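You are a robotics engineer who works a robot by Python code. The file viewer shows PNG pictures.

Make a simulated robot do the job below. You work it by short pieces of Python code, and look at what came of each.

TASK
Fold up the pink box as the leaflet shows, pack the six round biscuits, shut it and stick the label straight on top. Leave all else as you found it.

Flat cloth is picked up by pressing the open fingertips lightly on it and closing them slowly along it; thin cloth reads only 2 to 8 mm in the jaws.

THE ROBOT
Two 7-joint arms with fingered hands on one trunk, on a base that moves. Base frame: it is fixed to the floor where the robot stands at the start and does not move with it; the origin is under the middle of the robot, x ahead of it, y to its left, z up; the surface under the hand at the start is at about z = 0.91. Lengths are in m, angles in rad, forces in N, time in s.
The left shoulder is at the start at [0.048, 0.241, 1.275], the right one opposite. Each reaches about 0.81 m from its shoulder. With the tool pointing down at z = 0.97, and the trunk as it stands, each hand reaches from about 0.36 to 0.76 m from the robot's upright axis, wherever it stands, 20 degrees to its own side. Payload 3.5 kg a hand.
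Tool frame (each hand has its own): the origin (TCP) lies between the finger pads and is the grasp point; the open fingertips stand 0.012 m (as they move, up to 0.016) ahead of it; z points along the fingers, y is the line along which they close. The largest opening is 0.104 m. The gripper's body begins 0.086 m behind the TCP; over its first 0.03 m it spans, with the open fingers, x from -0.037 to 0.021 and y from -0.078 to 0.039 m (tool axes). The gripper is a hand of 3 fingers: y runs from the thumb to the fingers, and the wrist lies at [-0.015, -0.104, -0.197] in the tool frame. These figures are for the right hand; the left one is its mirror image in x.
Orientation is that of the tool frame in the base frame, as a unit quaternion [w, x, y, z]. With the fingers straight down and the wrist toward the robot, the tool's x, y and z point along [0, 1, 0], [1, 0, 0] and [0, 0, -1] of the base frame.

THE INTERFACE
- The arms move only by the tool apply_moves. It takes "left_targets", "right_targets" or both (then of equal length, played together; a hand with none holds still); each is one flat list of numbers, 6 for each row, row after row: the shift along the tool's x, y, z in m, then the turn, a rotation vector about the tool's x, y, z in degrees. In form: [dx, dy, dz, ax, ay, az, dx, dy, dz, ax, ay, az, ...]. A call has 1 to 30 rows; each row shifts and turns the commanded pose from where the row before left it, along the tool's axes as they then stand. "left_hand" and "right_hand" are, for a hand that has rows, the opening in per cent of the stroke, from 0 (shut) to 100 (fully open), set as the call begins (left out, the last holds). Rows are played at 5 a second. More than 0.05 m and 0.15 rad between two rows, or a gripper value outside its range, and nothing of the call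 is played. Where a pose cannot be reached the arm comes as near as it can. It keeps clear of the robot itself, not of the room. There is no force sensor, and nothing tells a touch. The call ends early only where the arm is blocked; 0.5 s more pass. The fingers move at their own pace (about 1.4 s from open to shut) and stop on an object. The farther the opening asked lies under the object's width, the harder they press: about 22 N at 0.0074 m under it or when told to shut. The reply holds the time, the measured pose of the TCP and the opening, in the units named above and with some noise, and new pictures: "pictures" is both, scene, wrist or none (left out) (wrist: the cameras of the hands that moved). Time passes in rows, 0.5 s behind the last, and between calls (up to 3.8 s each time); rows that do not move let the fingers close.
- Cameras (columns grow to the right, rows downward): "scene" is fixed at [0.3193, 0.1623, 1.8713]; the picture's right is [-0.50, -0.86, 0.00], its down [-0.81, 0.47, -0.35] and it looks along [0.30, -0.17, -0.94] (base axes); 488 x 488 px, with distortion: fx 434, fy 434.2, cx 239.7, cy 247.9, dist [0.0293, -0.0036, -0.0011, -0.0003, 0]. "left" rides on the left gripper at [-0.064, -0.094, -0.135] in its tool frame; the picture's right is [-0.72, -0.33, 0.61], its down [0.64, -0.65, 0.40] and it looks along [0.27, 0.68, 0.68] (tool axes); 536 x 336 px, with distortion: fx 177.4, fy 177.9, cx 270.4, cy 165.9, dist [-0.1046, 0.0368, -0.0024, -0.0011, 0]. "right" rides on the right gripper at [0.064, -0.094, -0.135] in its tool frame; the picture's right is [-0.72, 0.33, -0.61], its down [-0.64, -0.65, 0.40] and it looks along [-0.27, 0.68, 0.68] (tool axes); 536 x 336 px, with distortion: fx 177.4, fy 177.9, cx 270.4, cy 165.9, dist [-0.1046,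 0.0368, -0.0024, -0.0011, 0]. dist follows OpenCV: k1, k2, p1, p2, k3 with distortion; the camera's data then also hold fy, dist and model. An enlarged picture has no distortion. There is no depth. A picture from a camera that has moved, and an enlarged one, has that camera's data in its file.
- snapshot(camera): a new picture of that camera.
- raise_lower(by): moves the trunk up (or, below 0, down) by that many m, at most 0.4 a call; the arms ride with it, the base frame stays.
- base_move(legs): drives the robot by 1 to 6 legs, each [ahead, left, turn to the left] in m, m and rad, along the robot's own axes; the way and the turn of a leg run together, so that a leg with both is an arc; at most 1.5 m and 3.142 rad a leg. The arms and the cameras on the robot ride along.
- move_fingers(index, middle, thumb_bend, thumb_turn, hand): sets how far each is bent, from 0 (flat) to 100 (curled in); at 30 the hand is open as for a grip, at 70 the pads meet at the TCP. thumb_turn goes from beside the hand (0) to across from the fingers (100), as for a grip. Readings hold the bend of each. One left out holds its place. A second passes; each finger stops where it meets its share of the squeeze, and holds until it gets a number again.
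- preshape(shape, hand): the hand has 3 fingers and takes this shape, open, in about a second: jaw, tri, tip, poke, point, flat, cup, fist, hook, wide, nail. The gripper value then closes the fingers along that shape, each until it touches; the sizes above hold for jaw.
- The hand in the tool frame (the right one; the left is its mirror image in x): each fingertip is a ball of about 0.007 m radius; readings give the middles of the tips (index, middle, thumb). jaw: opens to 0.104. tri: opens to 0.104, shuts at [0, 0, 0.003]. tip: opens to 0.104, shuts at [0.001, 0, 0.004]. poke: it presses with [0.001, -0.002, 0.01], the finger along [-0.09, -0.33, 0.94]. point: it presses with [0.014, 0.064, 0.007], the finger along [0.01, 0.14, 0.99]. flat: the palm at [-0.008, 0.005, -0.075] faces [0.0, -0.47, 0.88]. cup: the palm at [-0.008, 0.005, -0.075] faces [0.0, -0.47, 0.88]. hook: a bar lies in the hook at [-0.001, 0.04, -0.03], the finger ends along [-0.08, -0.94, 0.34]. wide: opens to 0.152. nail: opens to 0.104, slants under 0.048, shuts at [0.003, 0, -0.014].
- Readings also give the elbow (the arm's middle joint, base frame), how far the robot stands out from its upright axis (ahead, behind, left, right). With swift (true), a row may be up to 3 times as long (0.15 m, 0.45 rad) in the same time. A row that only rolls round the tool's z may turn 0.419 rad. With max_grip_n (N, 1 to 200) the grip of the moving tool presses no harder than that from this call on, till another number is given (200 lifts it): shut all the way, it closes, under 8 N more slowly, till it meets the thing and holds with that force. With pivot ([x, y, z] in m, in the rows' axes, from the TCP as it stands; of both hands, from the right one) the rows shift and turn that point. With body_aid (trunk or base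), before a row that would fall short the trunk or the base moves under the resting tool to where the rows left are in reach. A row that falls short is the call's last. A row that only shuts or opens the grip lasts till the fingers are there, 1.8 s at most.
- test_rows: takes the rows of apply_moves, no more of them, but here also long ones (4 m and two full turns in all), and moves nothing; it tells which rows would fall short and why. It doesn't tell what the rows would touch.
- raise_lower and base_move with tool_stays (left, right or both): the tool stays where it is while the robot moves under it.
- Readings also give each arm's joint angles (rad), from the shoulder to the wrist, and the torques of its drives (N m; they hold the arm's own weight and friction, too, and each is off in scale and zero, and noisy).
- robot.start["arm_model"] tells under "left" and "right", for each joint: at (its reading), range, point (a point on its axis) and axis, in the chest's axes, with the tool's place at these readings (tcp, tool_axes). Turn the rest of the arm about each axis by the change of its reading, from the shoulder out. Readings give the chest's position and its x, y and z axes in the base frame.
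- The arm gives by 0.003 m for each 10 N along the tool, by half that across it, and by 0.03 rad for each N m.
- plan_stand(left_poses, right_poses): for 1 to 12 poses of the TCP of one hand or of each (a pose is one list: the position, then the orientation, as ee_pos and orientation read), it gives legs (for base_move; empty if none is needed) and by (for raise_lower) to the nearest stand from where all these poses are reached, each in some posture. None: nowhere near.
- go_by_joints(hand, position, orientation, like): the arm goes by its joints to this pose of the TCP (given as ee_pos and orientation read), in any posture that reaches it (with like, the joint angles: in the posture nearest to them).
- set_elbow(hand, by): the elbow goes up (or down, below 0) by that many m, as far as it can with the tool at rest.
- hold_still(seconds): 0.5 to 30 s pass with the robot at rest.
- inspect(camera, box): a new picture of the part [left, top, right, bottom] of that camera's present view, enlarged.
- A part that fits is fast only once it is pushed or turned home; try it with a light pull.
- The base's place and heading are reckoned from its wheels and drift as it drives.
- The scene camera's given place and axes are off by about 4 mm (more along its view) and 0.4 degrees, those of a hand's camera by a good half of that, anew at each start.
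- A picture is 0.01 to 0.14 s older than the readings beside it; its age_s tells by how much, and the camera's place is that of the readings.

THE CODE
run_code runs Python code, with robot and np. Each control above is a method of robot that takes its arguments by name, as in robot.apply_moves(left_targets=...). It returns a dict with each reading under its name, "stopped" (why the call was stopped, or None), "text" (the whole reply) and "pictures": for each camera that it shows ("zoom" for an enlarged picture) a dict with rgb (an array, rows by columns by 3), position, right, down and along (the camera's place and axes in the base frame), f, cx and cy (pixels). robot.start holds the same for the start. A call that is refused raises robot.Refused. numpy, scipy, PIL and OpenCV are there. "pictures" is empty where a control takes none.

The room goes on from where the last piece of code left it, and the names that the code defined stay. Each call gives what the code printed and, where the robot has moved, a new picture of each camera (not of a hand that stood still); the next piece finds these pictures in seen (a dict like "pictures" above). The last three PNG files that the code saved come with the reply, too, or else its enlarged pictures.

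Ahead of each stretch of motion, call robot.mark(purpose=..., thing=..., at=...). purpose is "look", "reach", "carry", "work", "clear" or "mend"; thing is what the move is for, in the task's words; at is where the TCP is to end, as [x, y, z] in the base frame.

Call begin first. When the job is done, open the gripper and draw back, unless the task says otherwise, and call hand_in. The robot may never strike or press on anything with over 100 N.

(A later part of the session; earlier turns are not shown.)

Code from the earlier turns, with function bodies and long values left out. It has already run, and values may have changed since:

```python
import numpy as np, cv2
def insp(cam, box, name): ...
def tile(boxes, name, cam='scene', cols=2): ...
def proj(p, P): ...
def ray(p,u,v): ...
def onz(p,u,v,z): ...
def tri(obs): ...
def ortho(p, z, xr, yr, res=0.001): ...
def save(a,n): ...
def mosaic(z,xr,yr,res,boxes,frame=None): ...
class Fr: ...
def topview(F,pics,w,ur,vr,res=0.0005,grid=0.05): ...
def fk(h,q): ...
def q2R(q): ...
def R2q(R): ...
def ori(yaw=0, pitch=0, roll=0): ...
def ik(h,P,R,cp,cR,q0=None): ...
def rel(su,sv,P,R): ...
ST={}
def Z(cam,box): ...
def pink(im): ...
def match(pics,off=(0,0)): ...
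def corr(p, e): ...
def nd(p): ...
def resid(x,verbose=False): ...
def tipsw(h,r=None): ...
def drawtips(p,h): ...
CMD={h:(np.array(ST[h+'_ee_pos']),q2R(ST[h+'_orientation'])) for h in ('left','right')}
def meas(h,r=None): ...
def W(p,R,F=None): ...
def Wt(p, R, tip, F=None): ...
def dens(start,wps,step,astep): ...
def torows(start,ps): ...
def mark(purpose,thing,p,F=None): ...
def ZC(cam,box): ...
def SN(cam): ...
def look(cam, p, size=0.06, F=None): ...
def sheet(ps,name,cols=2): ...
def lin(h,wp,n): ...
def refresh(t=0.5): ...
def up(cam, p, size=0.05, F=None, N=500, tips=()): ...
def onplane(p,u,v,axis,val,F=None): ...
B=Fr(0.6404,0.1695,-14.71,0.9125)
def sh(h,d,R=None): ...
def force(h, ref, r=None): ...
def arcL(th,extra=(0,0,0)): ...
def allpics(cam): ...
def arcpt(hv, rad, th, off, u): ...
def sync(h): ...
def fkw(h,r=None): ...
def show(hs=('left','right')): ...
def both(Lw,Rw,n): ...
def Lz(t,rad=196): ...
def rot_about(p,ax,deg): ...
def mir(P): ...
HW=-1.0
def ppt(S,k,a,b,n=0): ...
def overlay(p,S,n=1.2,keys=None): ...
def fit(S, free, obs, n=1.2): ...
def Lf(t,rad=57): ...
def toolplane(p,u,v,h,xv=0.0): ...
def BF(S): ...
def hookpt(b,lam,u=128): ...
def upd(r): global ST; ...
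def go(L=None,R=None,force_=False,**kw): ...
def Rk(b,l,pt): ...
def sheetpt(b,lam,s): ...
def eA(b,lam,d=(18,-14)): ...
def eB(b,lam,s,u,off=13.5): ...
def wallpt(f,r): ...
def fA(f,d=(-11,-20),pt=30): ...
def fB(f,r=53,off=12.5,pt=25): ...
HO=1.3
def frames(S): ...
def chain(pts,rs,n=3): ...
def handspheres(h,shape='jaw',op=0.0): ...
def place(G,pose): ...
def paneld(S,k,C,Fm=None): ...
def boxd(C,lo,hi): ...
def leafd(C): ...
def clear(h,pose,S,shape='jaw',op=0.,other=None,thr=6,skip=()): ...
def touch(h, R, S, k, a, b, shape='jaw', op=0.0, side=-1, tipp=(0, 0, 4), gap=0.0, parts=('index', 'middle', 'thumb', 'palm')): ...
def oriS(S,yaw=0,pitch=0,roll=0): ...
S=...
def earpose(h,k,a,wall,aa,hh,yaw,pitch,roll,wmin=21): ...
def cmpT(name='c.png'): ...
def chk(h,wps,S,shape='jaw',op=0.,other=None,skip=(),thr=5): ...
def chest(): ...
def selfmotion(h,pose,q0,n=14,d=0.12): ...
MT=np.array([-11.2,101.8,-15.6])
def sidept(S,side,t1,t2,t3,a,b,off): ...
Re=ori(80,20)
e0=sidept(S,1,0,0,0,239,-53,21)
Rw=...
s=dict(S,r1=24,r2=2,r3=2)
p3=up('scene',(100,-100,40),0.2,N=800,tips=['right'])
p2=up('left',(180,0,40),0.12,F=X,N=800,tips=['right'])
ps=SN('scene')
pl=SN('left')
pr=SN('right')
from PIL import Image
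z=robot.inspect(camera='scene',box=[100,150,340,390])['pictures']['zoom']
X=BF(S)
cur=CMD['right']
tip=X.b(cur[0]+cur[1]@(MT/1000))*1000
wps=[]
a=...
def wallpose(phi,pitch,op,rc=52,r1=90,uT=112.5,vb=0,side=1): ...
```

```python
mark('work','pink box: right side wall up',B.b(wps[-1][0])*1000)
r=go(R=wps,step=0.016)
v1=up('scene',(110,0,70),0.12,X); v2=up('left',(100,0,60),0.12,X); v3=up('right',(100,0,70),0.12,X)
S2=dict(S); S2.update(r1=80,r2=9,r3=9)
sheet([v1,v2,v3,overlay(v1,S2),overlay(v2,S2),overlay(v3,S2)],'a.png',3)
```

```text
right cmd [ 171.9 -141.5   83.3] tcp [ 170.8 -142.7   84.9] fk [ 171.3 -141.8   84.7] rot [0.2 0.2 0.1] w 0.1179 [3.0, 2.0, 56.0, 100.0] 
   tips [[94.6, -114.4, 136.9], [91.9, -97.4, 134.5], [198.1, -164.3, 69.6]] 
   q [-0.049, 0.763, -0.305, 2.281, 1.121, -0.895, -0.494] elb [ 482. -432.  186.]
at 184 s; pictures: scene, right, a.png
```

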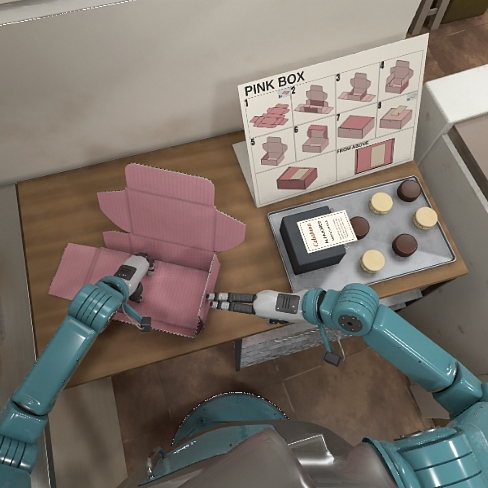

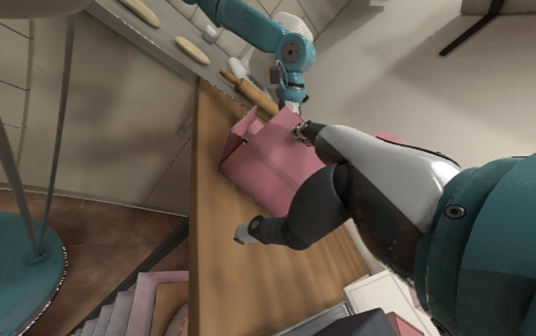

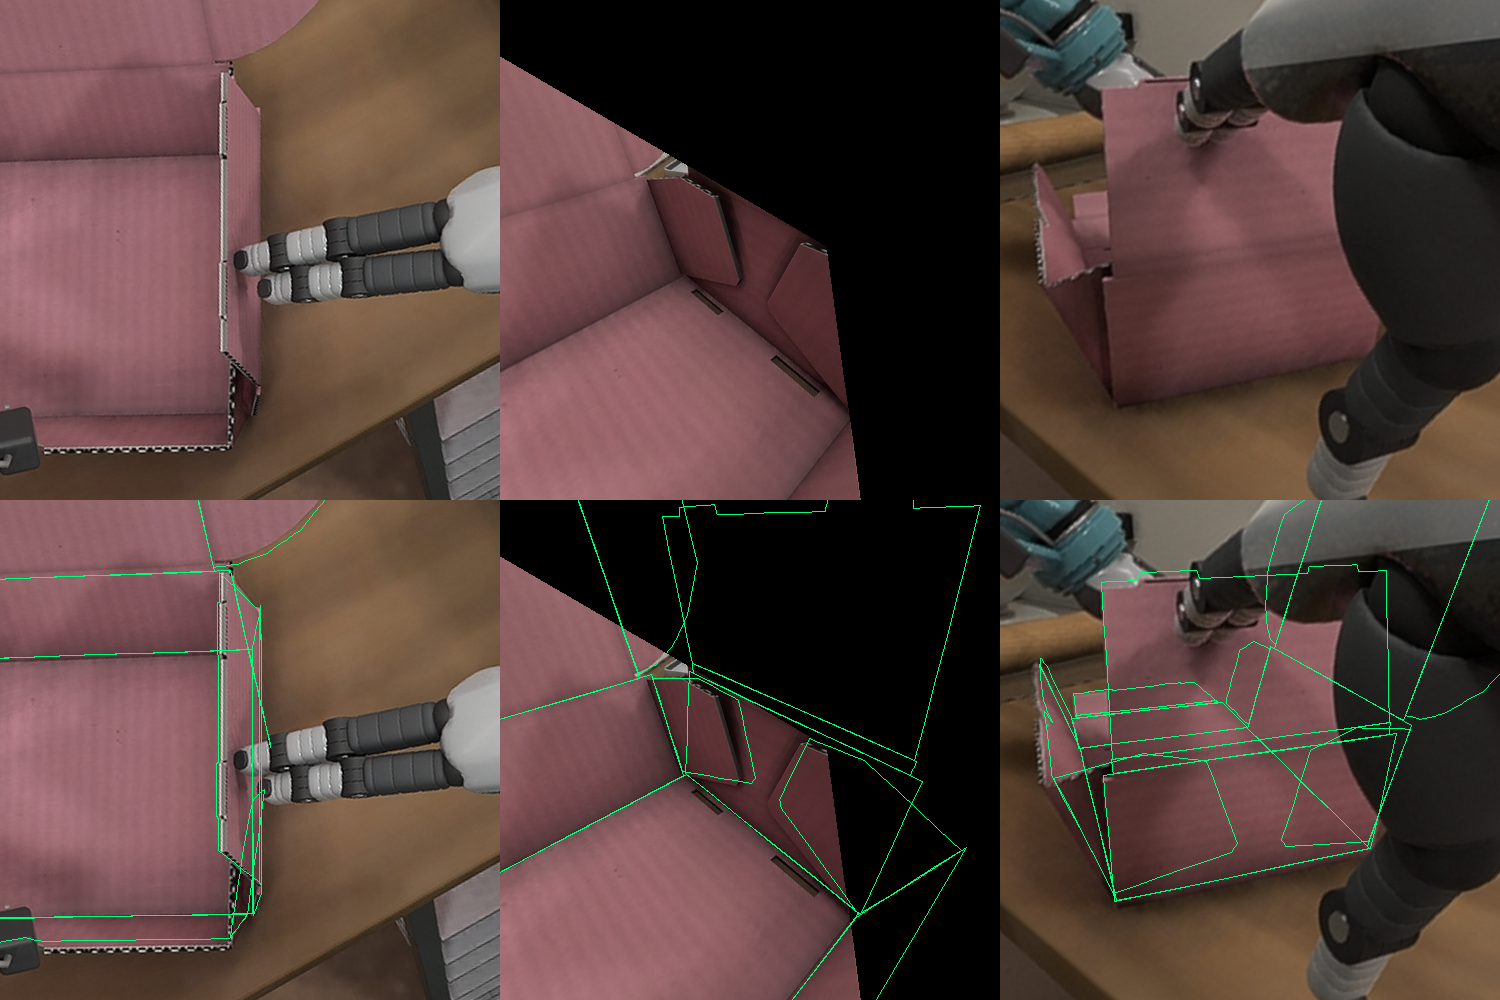

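```python
print(np.round(X.b(CMD['right'][0])*1000))
w1=W((172,0,92),ori(90,25),X)
mark('work','pink box: roll right inner wall over',(172,0,92),X)
r=go(R=[w1],rh=52,step=0.003)
print(ST['right_fingertips'])
def tb(h): return np.round(X.b(tipsw(h))*1000,1).tolist()
print(tb('right'))
v1=up('scene',(110,0,70),0.12,X); v2=up('left',(100,0,60),0.12,X); v3=up('right',(100,0,70),0.12,X)
sheet([v1,v2,v3],'a.png',3)
```

```text
[210. -21.  83.]
right cmd [ 149.1 -104.8   92. ] tcp [ 148.9 -105.    92.4] fk [ 148.5 -104.8   92.1] rot [-0. -0. -0.] w 0.0532 [50.0, 50.0, 50.0, 100.0] 
   tips [[116.6, -93.9, 103.5], [126.1, -78.8, 102.6], [175.5, -119.0, 74.3]] 
   q [0.07, 0.675, -0.361, 2.168, 1.164, -0.866, -0.552] elb [ 462. -407.  173.]
[[0.0058, 0.0352, 0.0042], [-0.012, 0.0339, 0.0045], [-0.0005, -0.0348, 0.0037]]
[[138.3, -6.1, 103.5], [139.3, 11.7, 102.6], [202.0, 0.2, 74.3]]
at 188 s; pictures: scene, right, a.png
```

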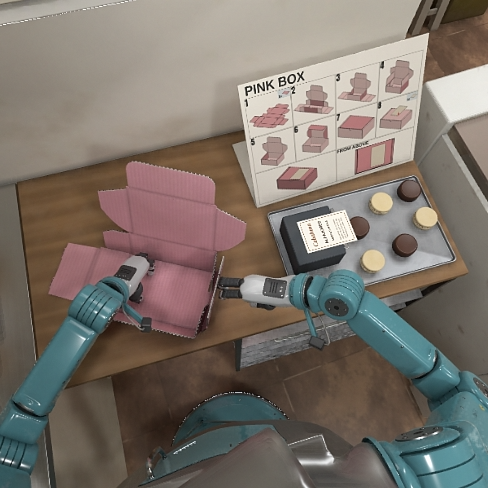

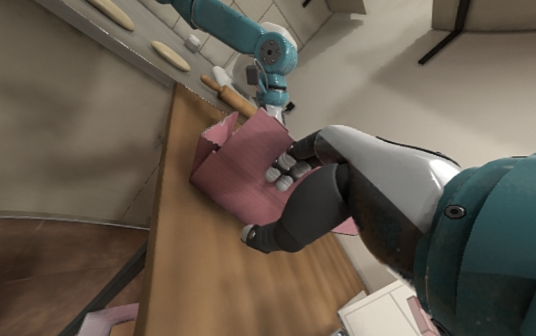

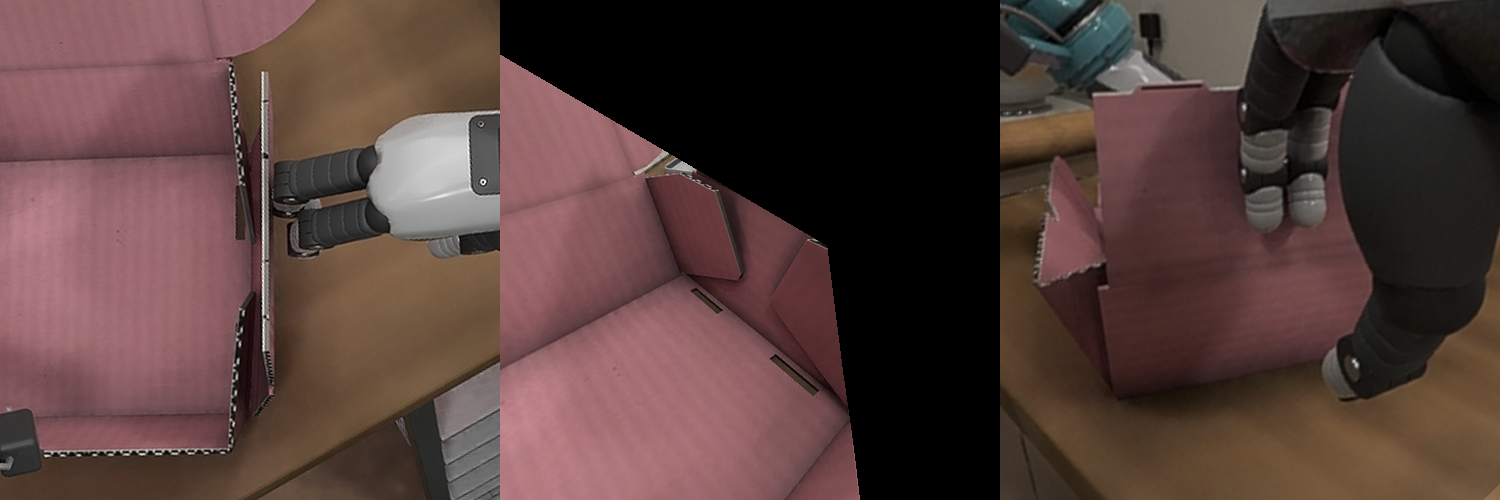

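```python
FJ=np.array([-3,34.5,4.3]); TJ=np.array([-0.5,-34.8,3.7])
pts=[((112,120),35),((88,118),38),((70,103),36),((53,93),29),((47,78),17)]
wps=[Wt((u,2,w),ori(90,p),FJ,X) for (u,w),p in pts]
OL=place(handspheres('left','jaw',0.45),CMD['left'])
for w_ in wps: print(np.round(X.b(w_[0])*1000),np.round(X.b(w_[0]+w_[1]@TJ/1000)*1000),clear('right',w_,S,'jaw',0.52,other=OL,skip=('r1','r2','r3'),thr=10))
mark('work','pink box: roll right inner wall over',B.b(wps[-1][0])*1000)
ref=ST
r=go(R=wps,step=0.01,astep=0.06)
print(tb('right'),force('right',ref))
v1=up('scene',(80,0,60),0.12,X); v2=up('left',(90,0,50),0.10,X); v3=up('right',(100,0,50),0.10,X)
sheet([v1,v2,v3],'a.png',3)
```

```text
[143.  -1. 104.] [169.  -1.  81.] []
[118.  -1. 100.] [143.  -0.  76.] []
[100.  -1.  86.] [126.  -0.  63.] []
[85. -1. 80.] [114.  -0.  60.] []
[81. -1. 72.] [113.  -1.  58.] []
right cmd [ 69.1 -61.9  72. ] tcp [ 70.1 -62.5  80.6] fk [ 70.2 -60.8  80.3] rot [ 1.   0.9 -0.2] w 0.0531 [49.0, 52.0, 50.0, 100.0] 
   tips [[36.8, -50.7, 87.6], [48.0, -37.5, 89.0], [98.2, -77.4, 66.2]] 
   q [0.339, 0.389, -0.571, 1.986, 0.843, -1.065, -0.367] elb [ 381. -334.  146.]
[[47.6, -6.8, 87.6], [51.0, 10.2, 89.0], [114.2, -0.5, 66.2]] [ 6.1 -3.3 15. ]
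at 192 s; pictures: scene, right, a.png
```

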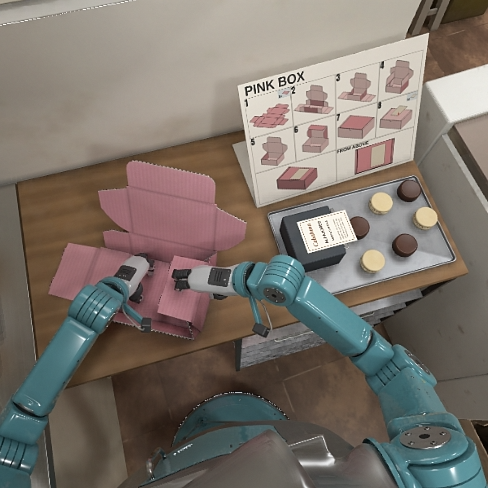

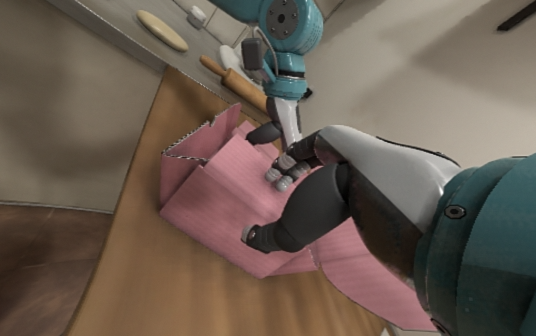

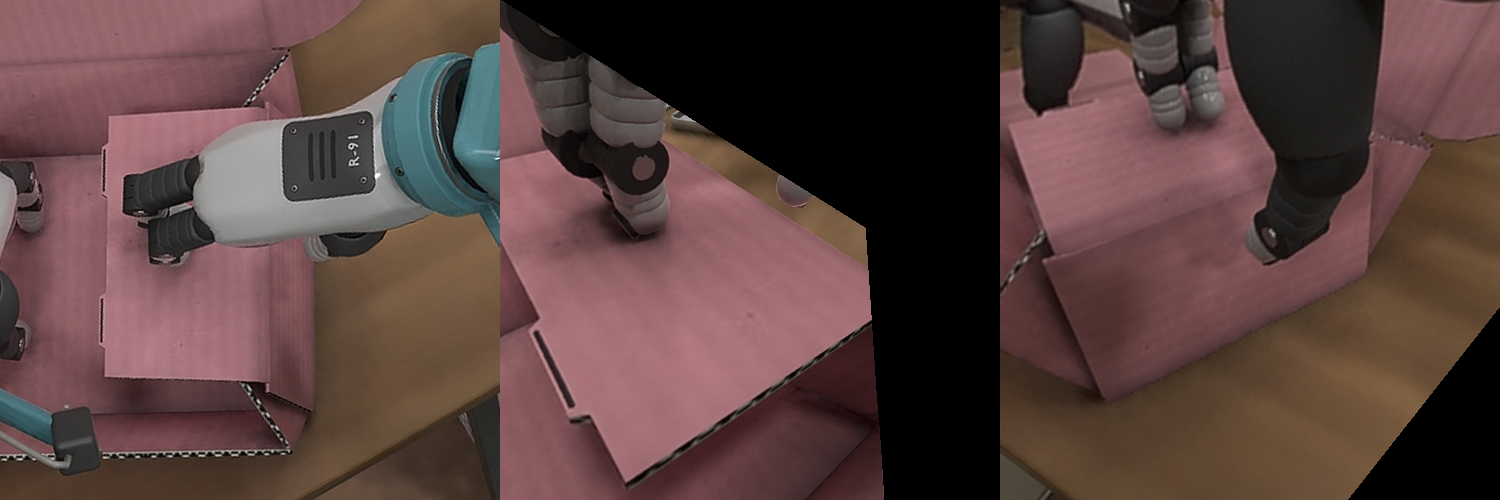

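```python
wps=[Wt((111,0,64),ori(90,30),TJ,X),Wt((108.5,0,62),ori(90,40),TJ,X),Wt((108.5,0,62),ori(90,50),TJ,X)]
for w_ in wps: print(np.round(X.b(w_[0])*1000),np.round(X.b(w_[0]+w_[1]@FJ/1000)*1000),clear('right',w_,S,'jaw',0.52,other=OL,skip=('r1','r2','r3'),thr=10))
mark('mend','pink box: free the ears under the right inner wall',B.b(wps[-1][0])*1000)
r=go(R=wps,step=0.01,astep=0.09)
print(tb('right'),force('right',ref))
v1=up('scene',(80,0,60),0.12,X); v2=up('left',(90,0,50),0.10,X); v3=up('right',(100,0,50),0.10,X)
S2=dict(S); S2.update(r1=92,r2=26,r3=26,fr=92,br=92)
sheet([v1,v2,v3,overlay(v1,S2),overlay(v2,S2),overlay(v3,S2)],'a.png',3)
```

```text
[83. -0. 85.] [51.  3. 98.] []
[84. -0. 87.] [ 55.   3. 106.] []
[89. -0. 91.] [ 63.   2. 115.] []
right cmd [ 76.1 -65.2  91. ] tcp [ 77.2 -66.   89.8] fk [ 75.3 -66.1  91.6] rot [ 0.1 -0.2  0.1] w 0.0549 [49.0, 50.0, 50.0, 100.0] 
   tips [[51.6, -58.7, 114.0], [62.0, -45.4, 114.0], [95.5, -75.4, 59.8]] 
   q [0.059, 0.422, -0.41, 1.862, 1.7, -0.611, -1.293] elb [ 396. -411.  135.]
[[64.4, -6.6, 114.0], [67.1, 10.0, 114.0], [110.9, -0.1, 59.8]] [ 3.4 -0.1 -0.4]
at 193 s; pictures: scene, right, a.png
```

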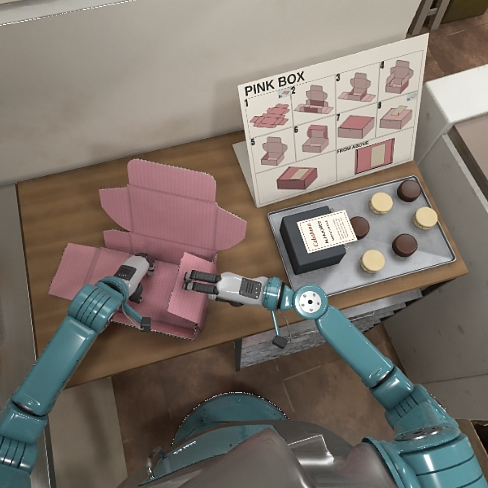

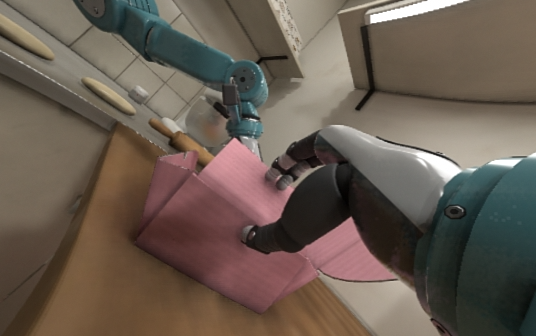

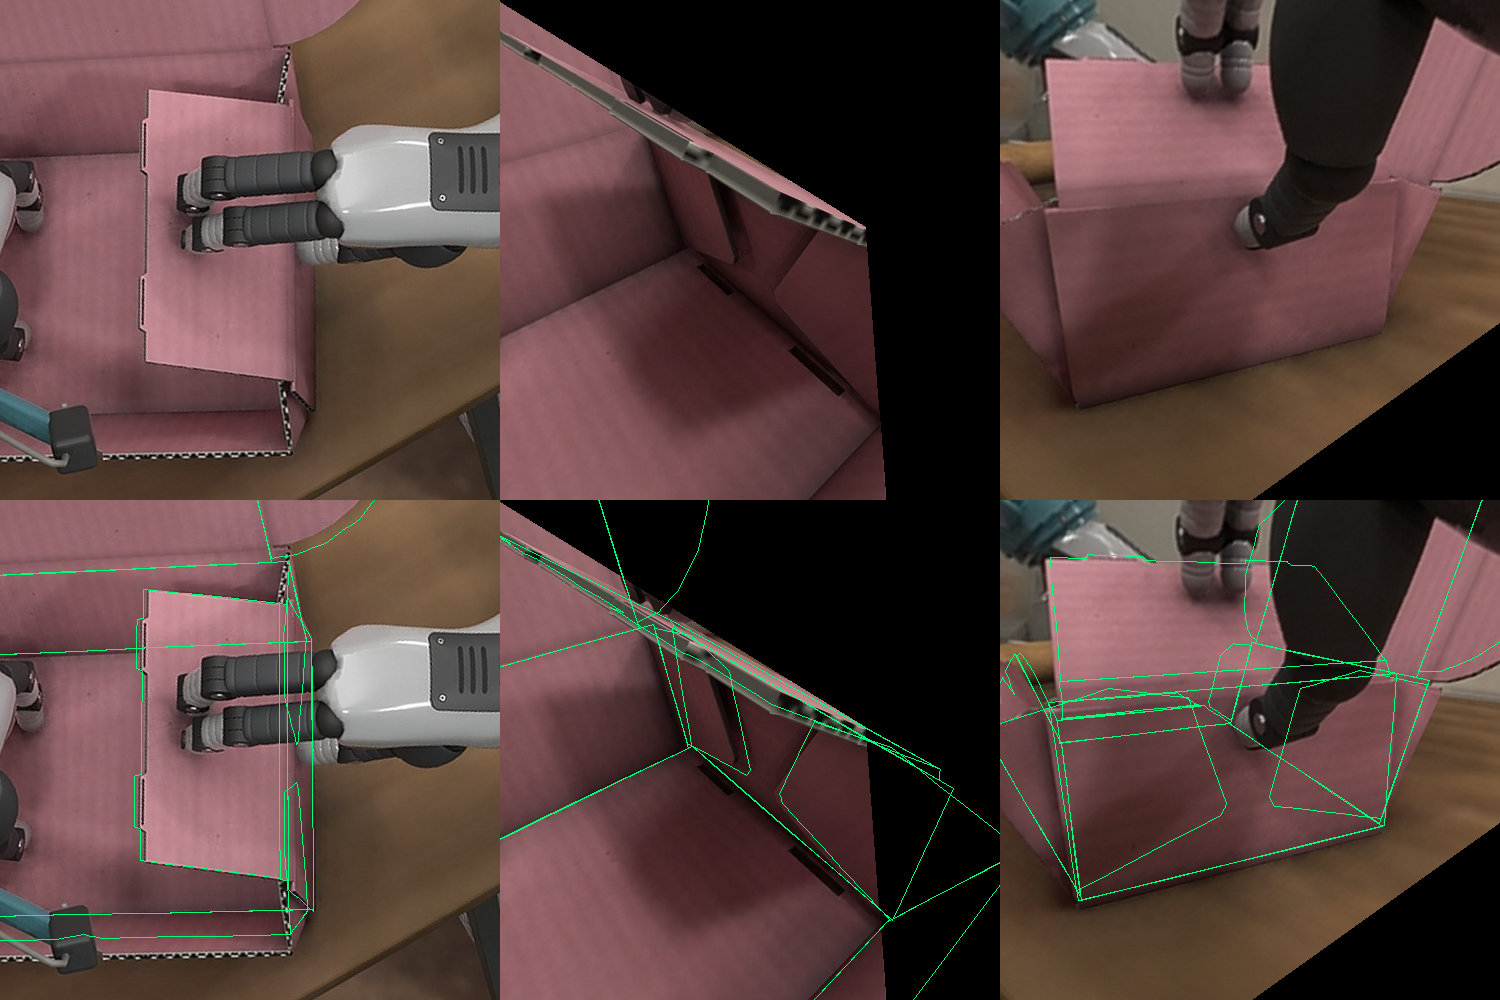

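```python
from scipy.optimize import brentq
def tobox(p): return X.b(B.w(np.array(p)/1000))*1000
def fpos(phi,rc,r1=91,side=1,off=8.5):
    t=(phi-(r1-90))/2
    return tobox(sidept(S,side,r1,t,t,183.5+rc,0,off))
for phi in (50,53,56):
    print(phi,[np.round(fpos(phi,rc),1).tolist() for rc in (44,47,50)])
print(tobox(ppt(dict(S,r1=91),'r1',177,0)), tobox(ppt(dict(S,r1=91),'r1',163,0,-8.5)),HW,HO)
for phi,rc in [(65,48),(80,48),(95,49),(110,51),(125,52)]:
    f=fpos(phi,rc); d=109.5-f[0]; pit=np.degrees(np.arccos(min(1,d/69.3)))
    print(phi,np.round(f,1),round(pit,1),'thumb w',round(f[2]-69.3*np.sin(np.radians(pit)),1))
```

```text
50 [[71.5, -0.0, 117.6], [69.2, 0.0, 119.6], [66.9, -0.0, 121.5]]
53 [[69.5, -0.0, 116.1], [67.1, -0.0, 117.9], [64.7, 0.0, 119.7]]
56 [[67.6, -0.0, 114.4], [65.1, 0.0, 116.1], [62.6, 0.0, 117.8]]
[103.0083  -0.      76.0114] [111.7514   0.      62.1619] -1.0 1.3
65 [ 58.8   0.  110.6] 43.0 thumb w 63.4
80 [51.9  0.  98.9] 33.8 thumb w 60.4
95 [47.2 -0.  85.8] 26.0 thumb w 55.5
110 [45.1 -0.  71.4] 21.6 thumb w 45.9
125 [47.7 -0.  57.1] 26.9 thumb w 25.8
at 193 s; pictures: none, as the robot has not moved
```

```python
def rollpose(f,dist=69.3,uT=110.5,side=1,vb=2,FJ_=None):
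    pit=np.degrees(np.arccos(min(1,(uT-f[0])/dist)))
    return Wt((side*f[0],vb,f[1]),ori(90*side,pit),(-3*side,dist/2,4.3),X)
wps=[rollpose(f) for f in [(59,108),(52.5,96.5),(48,83)]]
mark('work','pink box: roll right inner wall over',B.b(wps[-1][0])*1000)
r=go(R=wps,step=0.006,astep=0.06)
print(tb('right'),force('right',ref))
v1=up('scene',(80,0,60),0.12,X); v2=up('left',(90,0,50),0.10,X); v3=up('right',(100,0,50),0.10,X)
S2=dict(S); S2.update(r1=91,r2=47,r3=47,fr=92,br=92,f=68,b=68)
sheet([v1,v2,v3,overlay(v1,S2),overlay(v2,S2),overlay(v3,S2)],'a.png',3)
```

```text
right cmd [ 69.  -61.9  71.9] tcp [ 70.7 -61.4  80.6] fk [ 69.2 -61.9  81.2] rot [ 1.1  1.  -0.2] w 0.0537 [49.0, 52.0, 49.0, 100.0] 
   tips [[38.7, -50.4, 92.8], [51.4, -38.3, 93.1], [97.0, -75.8, 62.4]] 
   q [0.267, 0.449, -0.559, 1.981, 0.963, -0.853, -0.48] elb [ 397. -358.  145.]
[[49.1, -5.5, 92.8], [54.4, 11.1, 93.1], [112.4, 0.2, 62.4]] [ 6.5 -3.2 15.2]
at 196 s; pictures: scene, right, a.png
```

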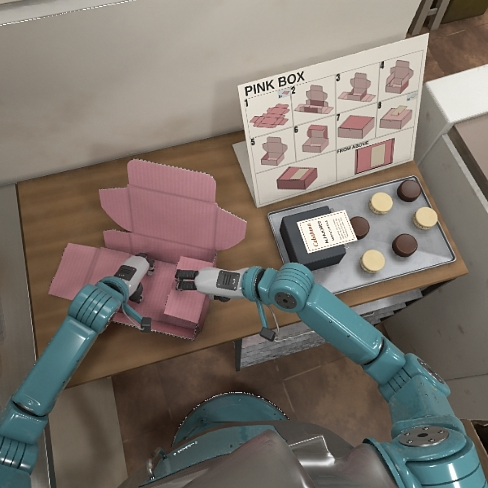

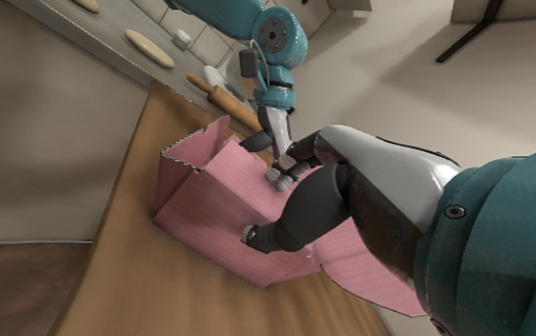

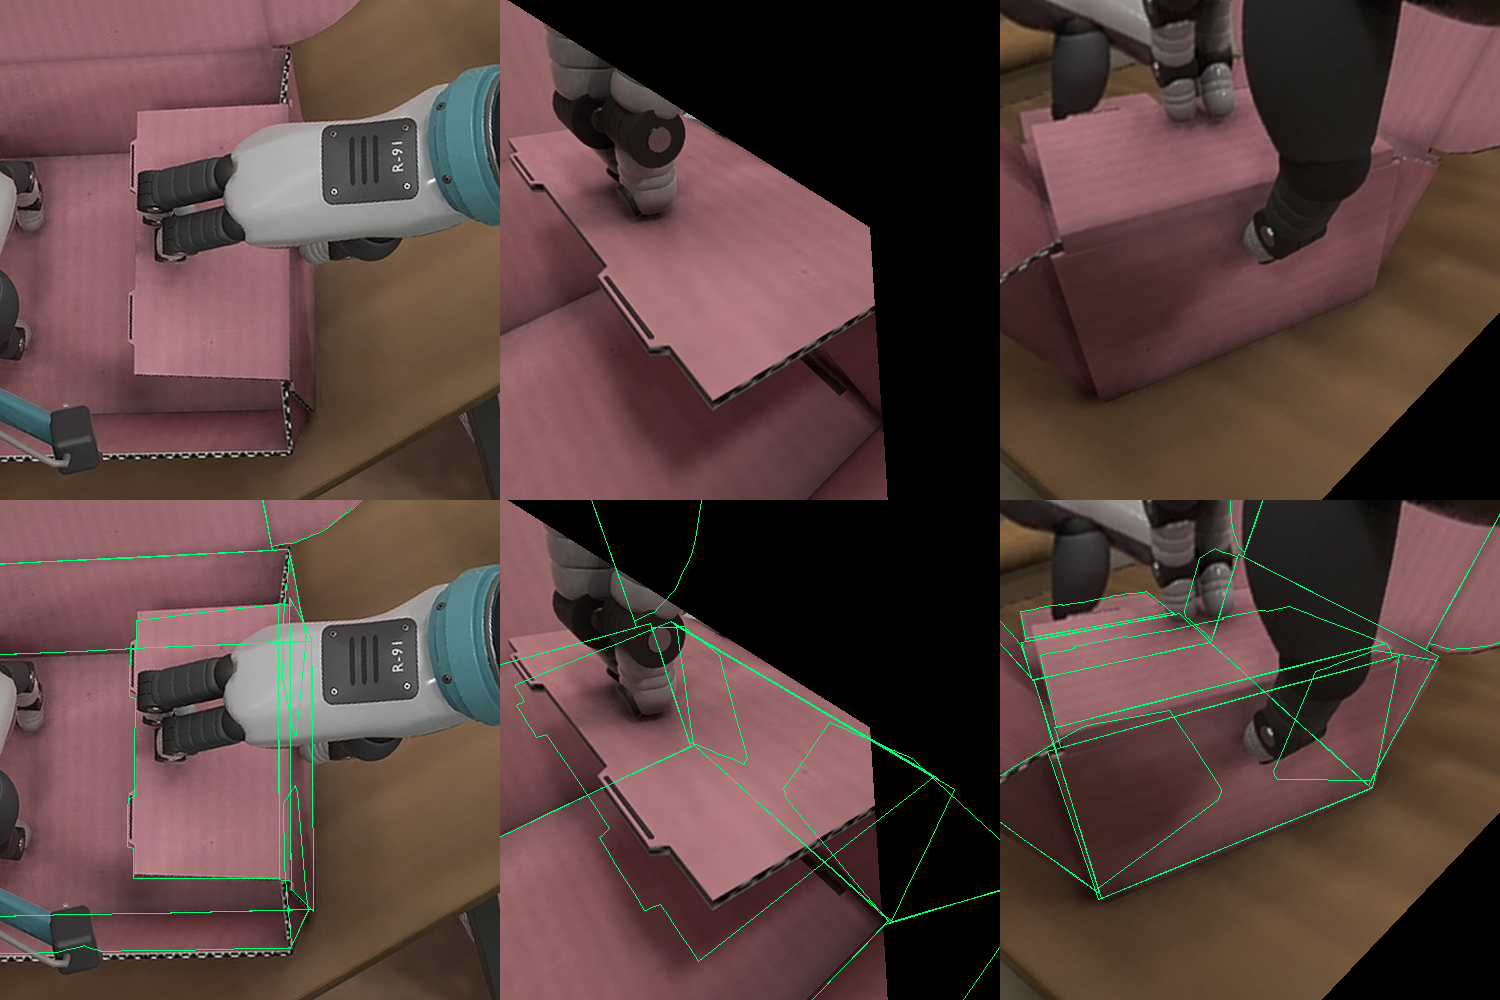

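```python
v1=up('right',(100,-66,74),0.025,X); v2=up('right',(100,66,74),0.03,X); v3=up('scene',(98,-68,76),0.025,X); v4=up('scene',(98,68,76),0.025,X)
v5=up('left',(98,-50,40),0.05,X); v6=up('right',(100,-80,40),0.06,X)
S2=dict(S); S2.update(r1=91,r2=40,r3=40,fr=92,br=92,f=67,b=67)
sheet([v1,v2,v3,v4,v5,v6],'a.png',3)
sheet([overlay(v,S2,1.3) for v in [v1,v2,v3,v4,v5,v6]],'b.png',3)
print(ST['text'])
```

```text
clock: 195.8
left_ee_pos: [0.6541, 0.21, 0.9255]
left_orientation: [0.0, 0.919, 0.394, 0.0]
left_grip_width: 0.0464
left_shape: jaw
left_bend: [51.0, 52.0, 53.0, 100.0]
left_fingertips: [[-0.0058, 0.0312, 0.0042], [0.011, 0.0303, 0.0037], [-0.0001, -0.0306, 0.0021]]
left_joint angles: [0.564, 0.415, -0.819, 1.73, 0.442, -1.168, 0.36]
left_joint torques: [2.99, 1.05, 0.06, -0.92, 0.3, -1.25, -0.02]
left_elbow: [0.4497, 0.5293, 1.0852]
right_ee_pos: [0.5631, 0.1167, 0.9931]
right_orientation: [0.091, 0.361, 0.903, 0.215]
right_grip_width: 0.0537
right_shape: jaw
right_bend: [49.0, 52.0, 49.0, 100.0]
right_fingertips: [[0.0058, 0.0352, 0.0042], [-0.0109, 0.0306, 0.0017], [0.0001, -0.035, 0.0026]]
right_joint angles: [0.267, 0.449, -0.559, 1.981, 0.963, -0.853, -0.48]
right_joint torques: [1.74, 3.54, -0.61, -0.88, -0.58, -1.05, -0.07]
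right_elbow: [0.1934, -0.1239, 1.0578]
right joints allow a turn about the tool's z of: [0.873, -4.712]
trunk travel left (down, up): [-0.42, 0.334]
robot x, y, heading: [0.1738, 0.2508, -0.266]
stands out: [0.544, 0.24, 0.416, 0.43]
chest position: [0.1868, 0.2473, 1.3269]
chest axes: [[0.9644, -0.2597, -0.0493], [0.2601, 0.9656, 0.0008], [0.0474, -0.0136, 0.9988]]
at 196 s; pictures: a.png, b.png
```

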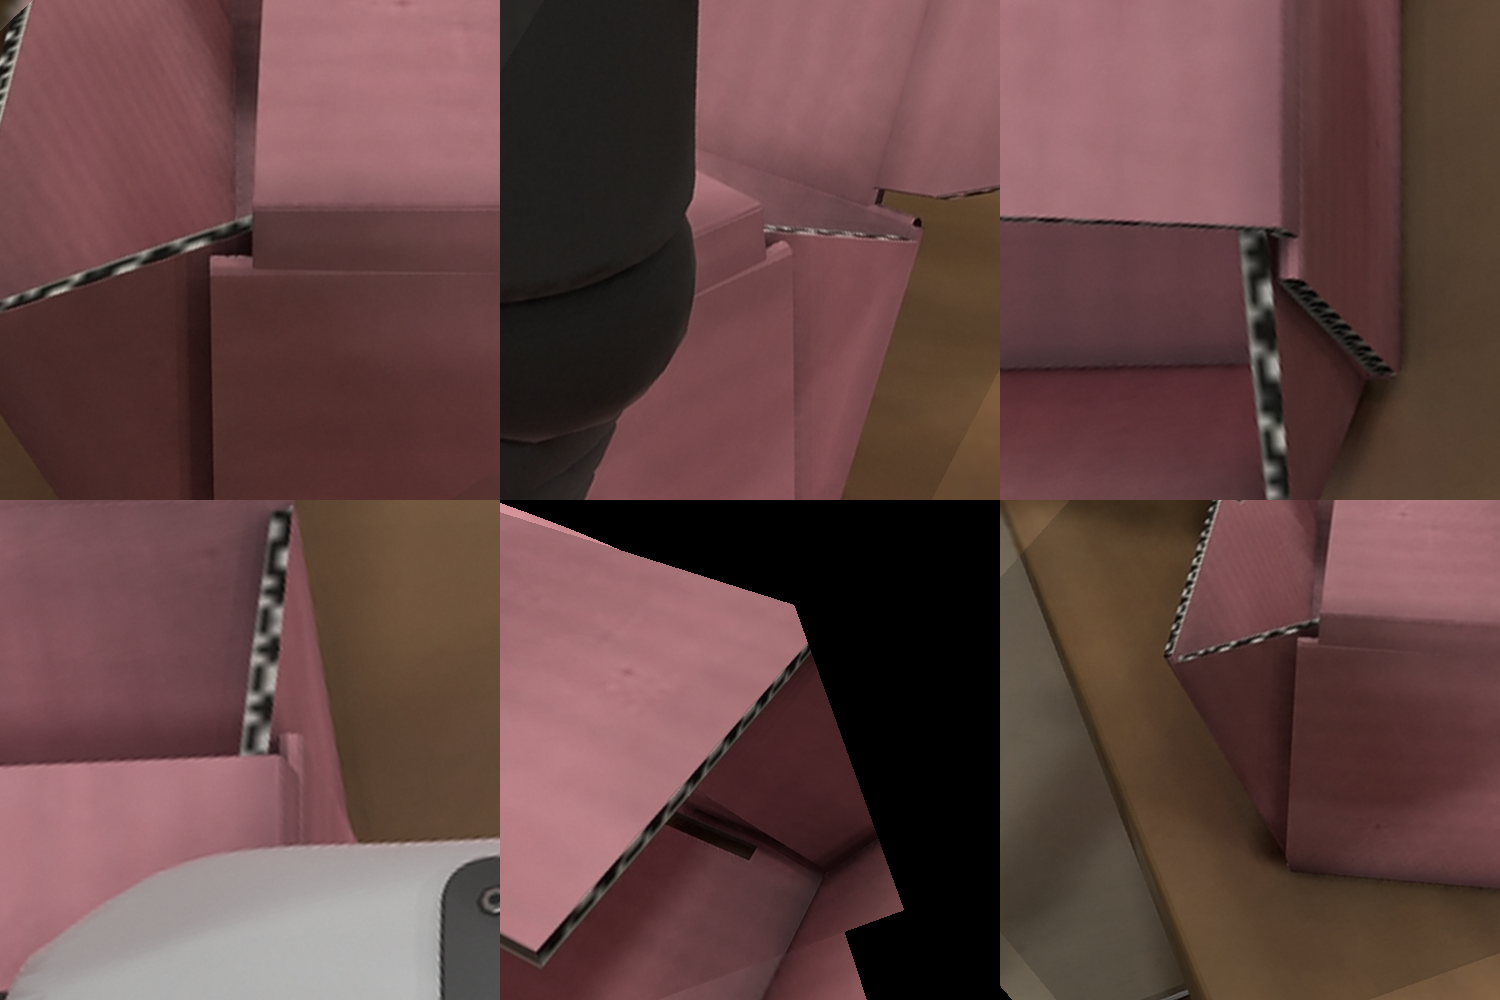

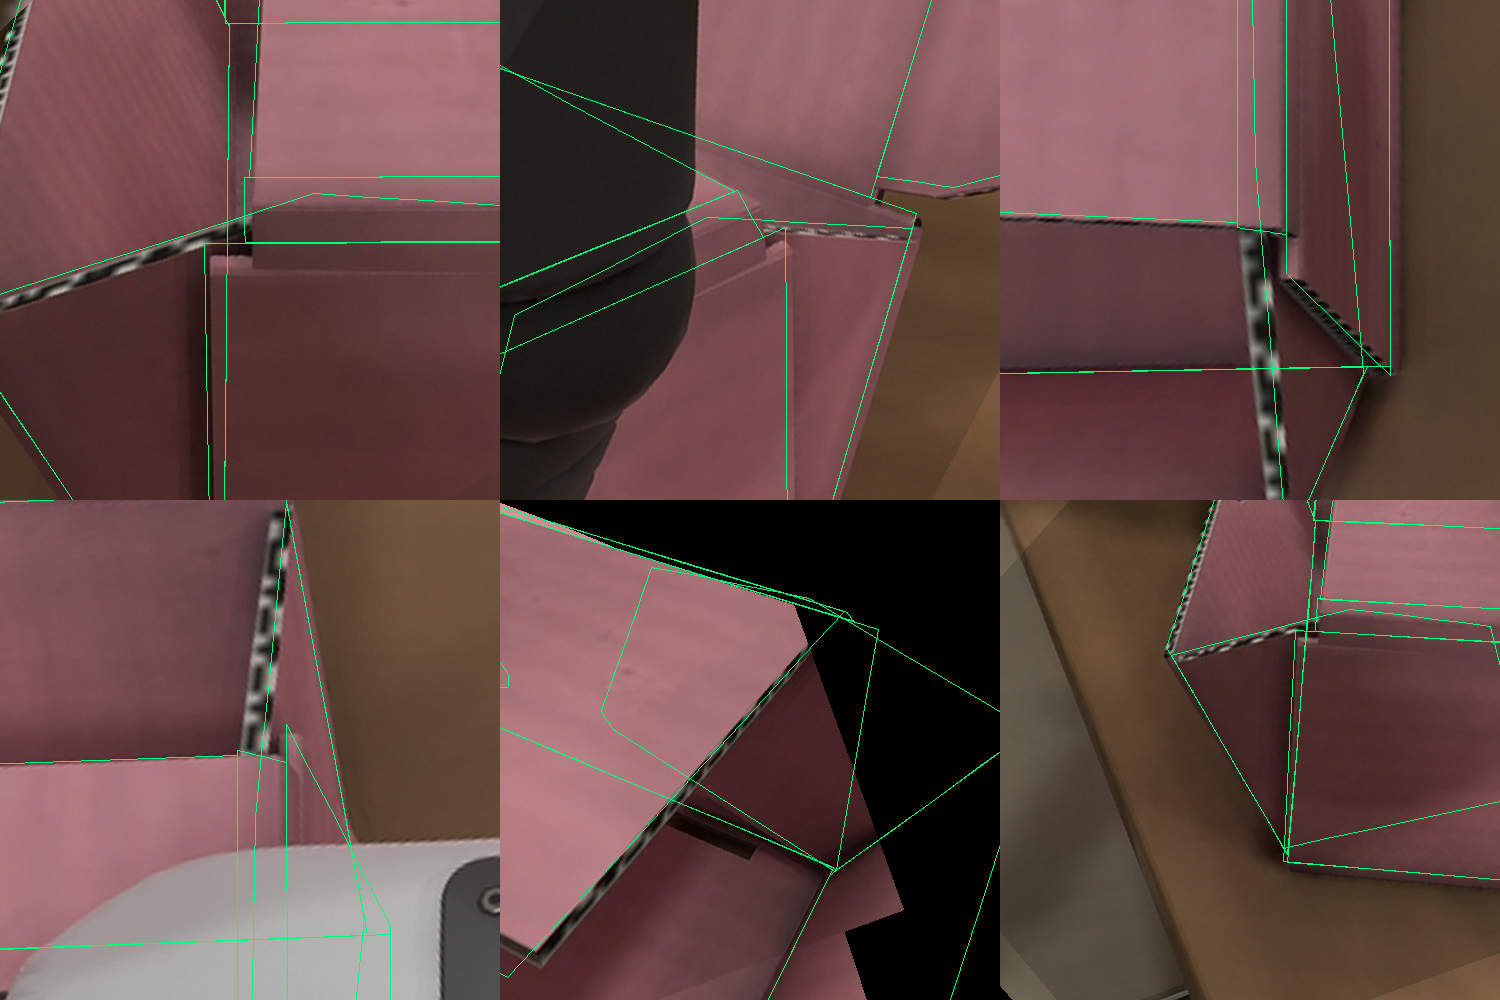

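```python
w_=rollpose((50.5,89.5))
mark('mend','pink box: ease the press on the right inner wall',B.b(w_[0])*1000)
r=go(R=[w_],step=0.01)
print(tb('right'),force('right',ref))
pr=SN('right')
z=ZC('right',[130,0,290,110])
z2=ZC('right',[0,0,200,130])
sheet([z,z2],'a.png',1)
for n,(u,v) in {'a':(0,0)}.items(): pass
print(np.round(B.b(pr['position'])*1000))
import copy
# reach of span poses for the left hand
for roll in (-35,-45,-55,-65):
    for ut in (-176,-150,-100,-62):
        pose=Wt((ut,0,26),ori(0,0,roll),(0,0,-20),X)
        t=robot.test_rows(left_targets=torows(CMD['left'],[W((-100,0,110),ori(0,0,roll/2),X),pose]))['text']
        print(roll,ut,np.round(B.b(pose[0]+pose[1]@np.array([15,-104,-197])/1000)*1000),t[:150].replace('\n',' '))
```

```text
right cmd [ 70.3 -62.6  75.9] tcp [ 71.9 -63.7  80.7] fk [ 71.8 -61.7  80.2] rot [0.6 0.5 0.1] w 0.0538 [49.0, 48.0, 49.0, 100.0] 
   tips [[40.7, -53.3, 95.0], [48.0, -37.9, 95.1], [97.2, -77.5, 60.6]] 
   q [0.23, 0.473, -0.546, 1.97, 1.056, -0.764, -0.571] elb [ 404. -365.  147.]
[[52.2, -7.1, 95.0], [51.1, 9.9, 95.1], [113.4, -1.2, 60.6]] [ 5.3 -3.3  8.2]
[ 170. -193.  150.]
-35 -176 [-306.   27.  162.] every row is in reach left fingertips at the last pose, as now bent (base frame): [[0.75, 0.269, 0.923], [0.759, 0.28, 0.913], [0.709, 0.316, 0.92]]
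-35 -150 [-283.   14.  162.] every row is in reach left fingertips at the last pose, as now bent (base frame): [[0.732, 0.25, 0.923], [0.741, 0.261, 0.913], [0.691, 0.297, 0.92]]
-35 -100 [-239.  -10.  162.] every row is in reach left fingertips at the last pose, as now bent (base frame): [[0.698, 0.214, 0.923], [0.707, 0.225, 0.913], [0.656, 0.261, 0.92]]
-35 -62 [-206.  -28.  162.] every row is in reach left fingertips at the last pose, as now bent (base frame): [[0.672, 0.186, 0.923], [0.68, 0.197, 0.913], [0.63, 0.233, 0.92]]
-45 -176 [-325.   37.  141.] every row is in reach left fingertips at the last pose, as now bent (base frame): [[0.748, 0.267, 0.926], [0.756, 0.277, 0.914], [0.707, 0.314, 0.923]
-45 -150 [-302.   25.  141.] every row is in reach left fingertips at the last pose, as now bent (base frame): [[0.73, 0.248, 0.926], [0.738, 0.258, 0.914], [0.689, 0.295, 0.923]]
-45 -100 [-258.    1.  141.] every row is in reach left fingertips at the last pose, as now bent (base frame): [[0.696, 0.212, 0.926], [0.703, 0.222, 0.914], [0.654, 0.258, 0.923]
-45 -62 [-225.  -18.  141.] every row is in reach left fingertips at the last pose, as now bent (base frame): [[0.67, 0.185, 0.926], [0.677, 0.194, 0.914], [0.628, 0.231, 0.923]]
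-55 -176 [-341.   46.  115.] every row is in reach left fingertips at the last pose, as now bent (base frame): [[0.747, 0.266, 0.93], [0.753, 0.274, 0.916], [0.705, 0.312, 0.926]]
-55 -150 [-318.   33.  115.] every row is in reach left fingertips at the last pose, as now bent (base frame): [[0.729, 0.247, 0.93], [0.735, 0.255, 0.916], [0.687, 0.293, 0.926]]
-55 -100 [-274.    9.  115.] every row is in reach left fingertips at the last pose, as now bent (base frame): [[0.695, 0.211, 0.93], [0.701, 0.219, 0.916], [0.653, 0.257, 0.926]]
-55 -62 [-241.   -9.  115.] every row is in reach left fingertips at the last pose, as now bent (base frame): [[0.668, 0.183, 0.93], [0.674, 0.191, 0.916], [0.626, 0.229, 0.926]]
-65 -176 [-352.   52.   87.] left hand would fall short: row 2 (row 2: the arm is stretched; short by 0.015 m and 0.07 rad; the last pose is in reach with the trunk moved by -0.1 
-65 -150 [-329.   40.   87.] left hand would fall short: row 2 (row 2: the arm is stretched; short by 0.005 m and 0.017 rad; the last pose is in reach with the trunk moved by -0.1
-65 -100 [-285.   15.   87.] every row is in reach left fingertips at the last pose, as now bent (base frame): [[0.694, 0.21, 0.934], [0.698, 0.216, 0.919], [0.651, 0.255, 0.929]]
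-65 -62 [-252.   -3.   87.] every row is in reach left fingertips at the last pose, as now bent (base frame): [[0.668, 0.182, 0.934], [0.672, 0.188, 0.919], [0.625, 0.228, 0.929]
at 197 s; pictures: scene, right, a.png
```

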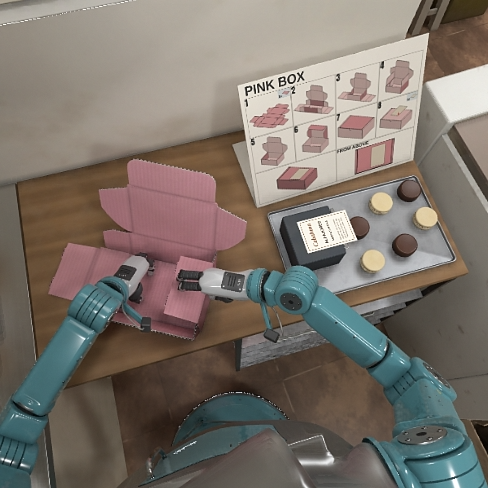

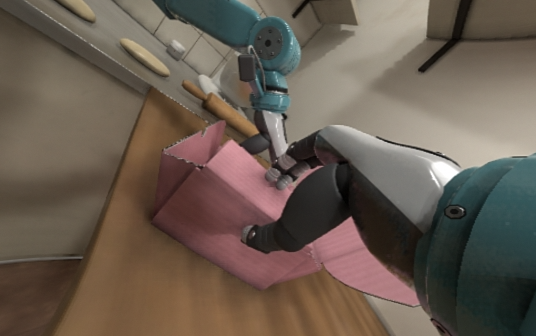

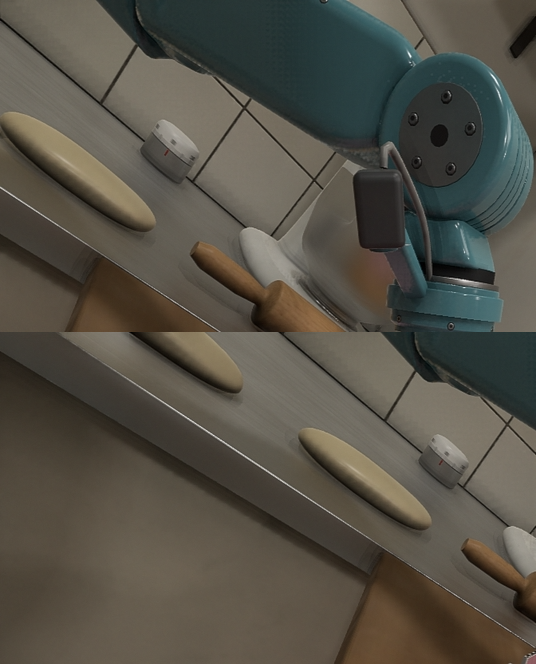

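```python
def at(p,u,v,w): return np.round(B.b(onz(p,u,v,B.o[2]+w/1000))*1000)
print('pin handle end',at(z,198,252,28),'pin body start',at(z,272,305,28),'mixer base',at(z,243,262,0),at(z,262,288,0),'dough',at(z,150,225,5),at(z,10,125,5),'timer',at(z,170,180,0))
z3=ZC('right',[180,60,300,160]); save(z3['rgb'],'a.png')
print(at(pr,245,133,28))
print(robot.start['arm_model']['left'])
```

```text
pin handle end [-379. -106.   28.] pin body start [-390.  -22.   28.] mixer base [-633.  -15.    0.] [-568.    8.    0.] dough [-449. -141.    5.] [-438. -255.    5.] timer [-789. -124.    0.]
[-334.  114.   28.]
{'at': [0.24923, 0.56653, -0.03124, 2.49931, 0.51016, -1.89508, 0.48939], 'range': [[-1.15192, 2.96706], [-0.40143, 2.56563], [-2.56563, 2.56563], [0.03491, 2.51327], [-2.86234, 2.86234], [-2.00713, 2.00713], [-3.00197, 3.00197]], 'point': [[0.02, 0.1735, 0.0], [0.02, 0.2405, 0.0], [0.0388, 0.2891, -0.074], [0.1107, 0.4016, -0.24], [0.1738, 0.3706, -0.1781], [0.2525, 0.2862, -0.0281], [0.2889, 0.2862, -0.0693]], 'axis': [[0.0, -1.0, 0.0], [0.9691, 0.0, 0.2467], [-0.2082, -0.5367, 0.8177], [0.1021, -0.8433, -0.5276], [-0.4159, 0.4456, -0.7927], [-0.3522, -0.8826, -0.3113], [-0.6622, -0.0001, 0.7493]], 'slides': [False, False, False, False, False, False, False], 'tcp': [0.372, 0.2711, -0.2166], 'tool_axes': [[-0.0001, 1.0, 0.0], [0.997, 0.0001, 0.0779], [0.0779, 0.0, -0.997]]}
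at 197 s; pictures: a.png
```

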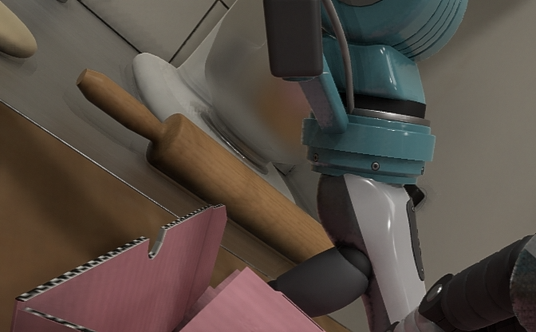

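```python
S.update(f=67,b=67,r1=91,r2=5,r3=73,fr=93,br=93)
ORs=place(handspheres('right','jaw',0.52),CMD['right'])
wps=[W((-56,0,28),ori(0,0,-6),X),W((-110,0,32),ori(0,0,-30),X),W((-175,0,26),ori(0,0,-50),X)]
print(chk('left',wps[1:],S,'jaw',1.0,other=ORs,skip=('base',)))
mark('reach','pink box: left ears',(-175,0,26),X)
r=go(L=wps,lh=100,step=0.025)
r=upd(robot.move_fingers(index=0,middle=0,thumb_bend=0,hand='left'))
print(ST['left_bend'],ST['left_fingertips'],tb('left'))
v1=up('scene',(-110,0,30),0.15,X); v2=up('left',(-130,0,30),0.15,X)
sheet([v1,overlay(v1,S),v2,overlay(v2,S)],'a.png',2)
```

```text
[-60.  -1.   9.] ['index-table 1', 'middle-b 4', 'middle-table -2', 'thumb-f 3', 'thumb-table 1']
[-73.  -1.  15.] ['middle-table 3']
True
left cmd [-155.    62.4   26. ] tcp [-155.8   63.6   25.7] fk [-155.    61.6   25.8] rot [-0.1 -0.2 -0.1] w 0.0976 [31.0, 30.0, 34.0, 97.0] 
   tips [[-123.1, 111.0, 27.9], [-129.6, 118.4, 14.8], [-184.8, 10.3, 25.1]] 
   q [0.866, 0.377, -0.419, 0.531, 1.655, -1.311, -0.628] elb [-300. -208.  239.]
[17.0, 4.0, 2.0, 100.0] [[-0.0089, 0.0753, -0.0049], [0.0104, 0.1008, -0.0148], [0.0031, -0.0785, -0.0078]] [[-174.0, 76.0, 36.3], [-193.9, 101.6, 27.9], [-184.2, -77.7, 28.5]]
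at 201 s; pictures: scene, left, a.png
```

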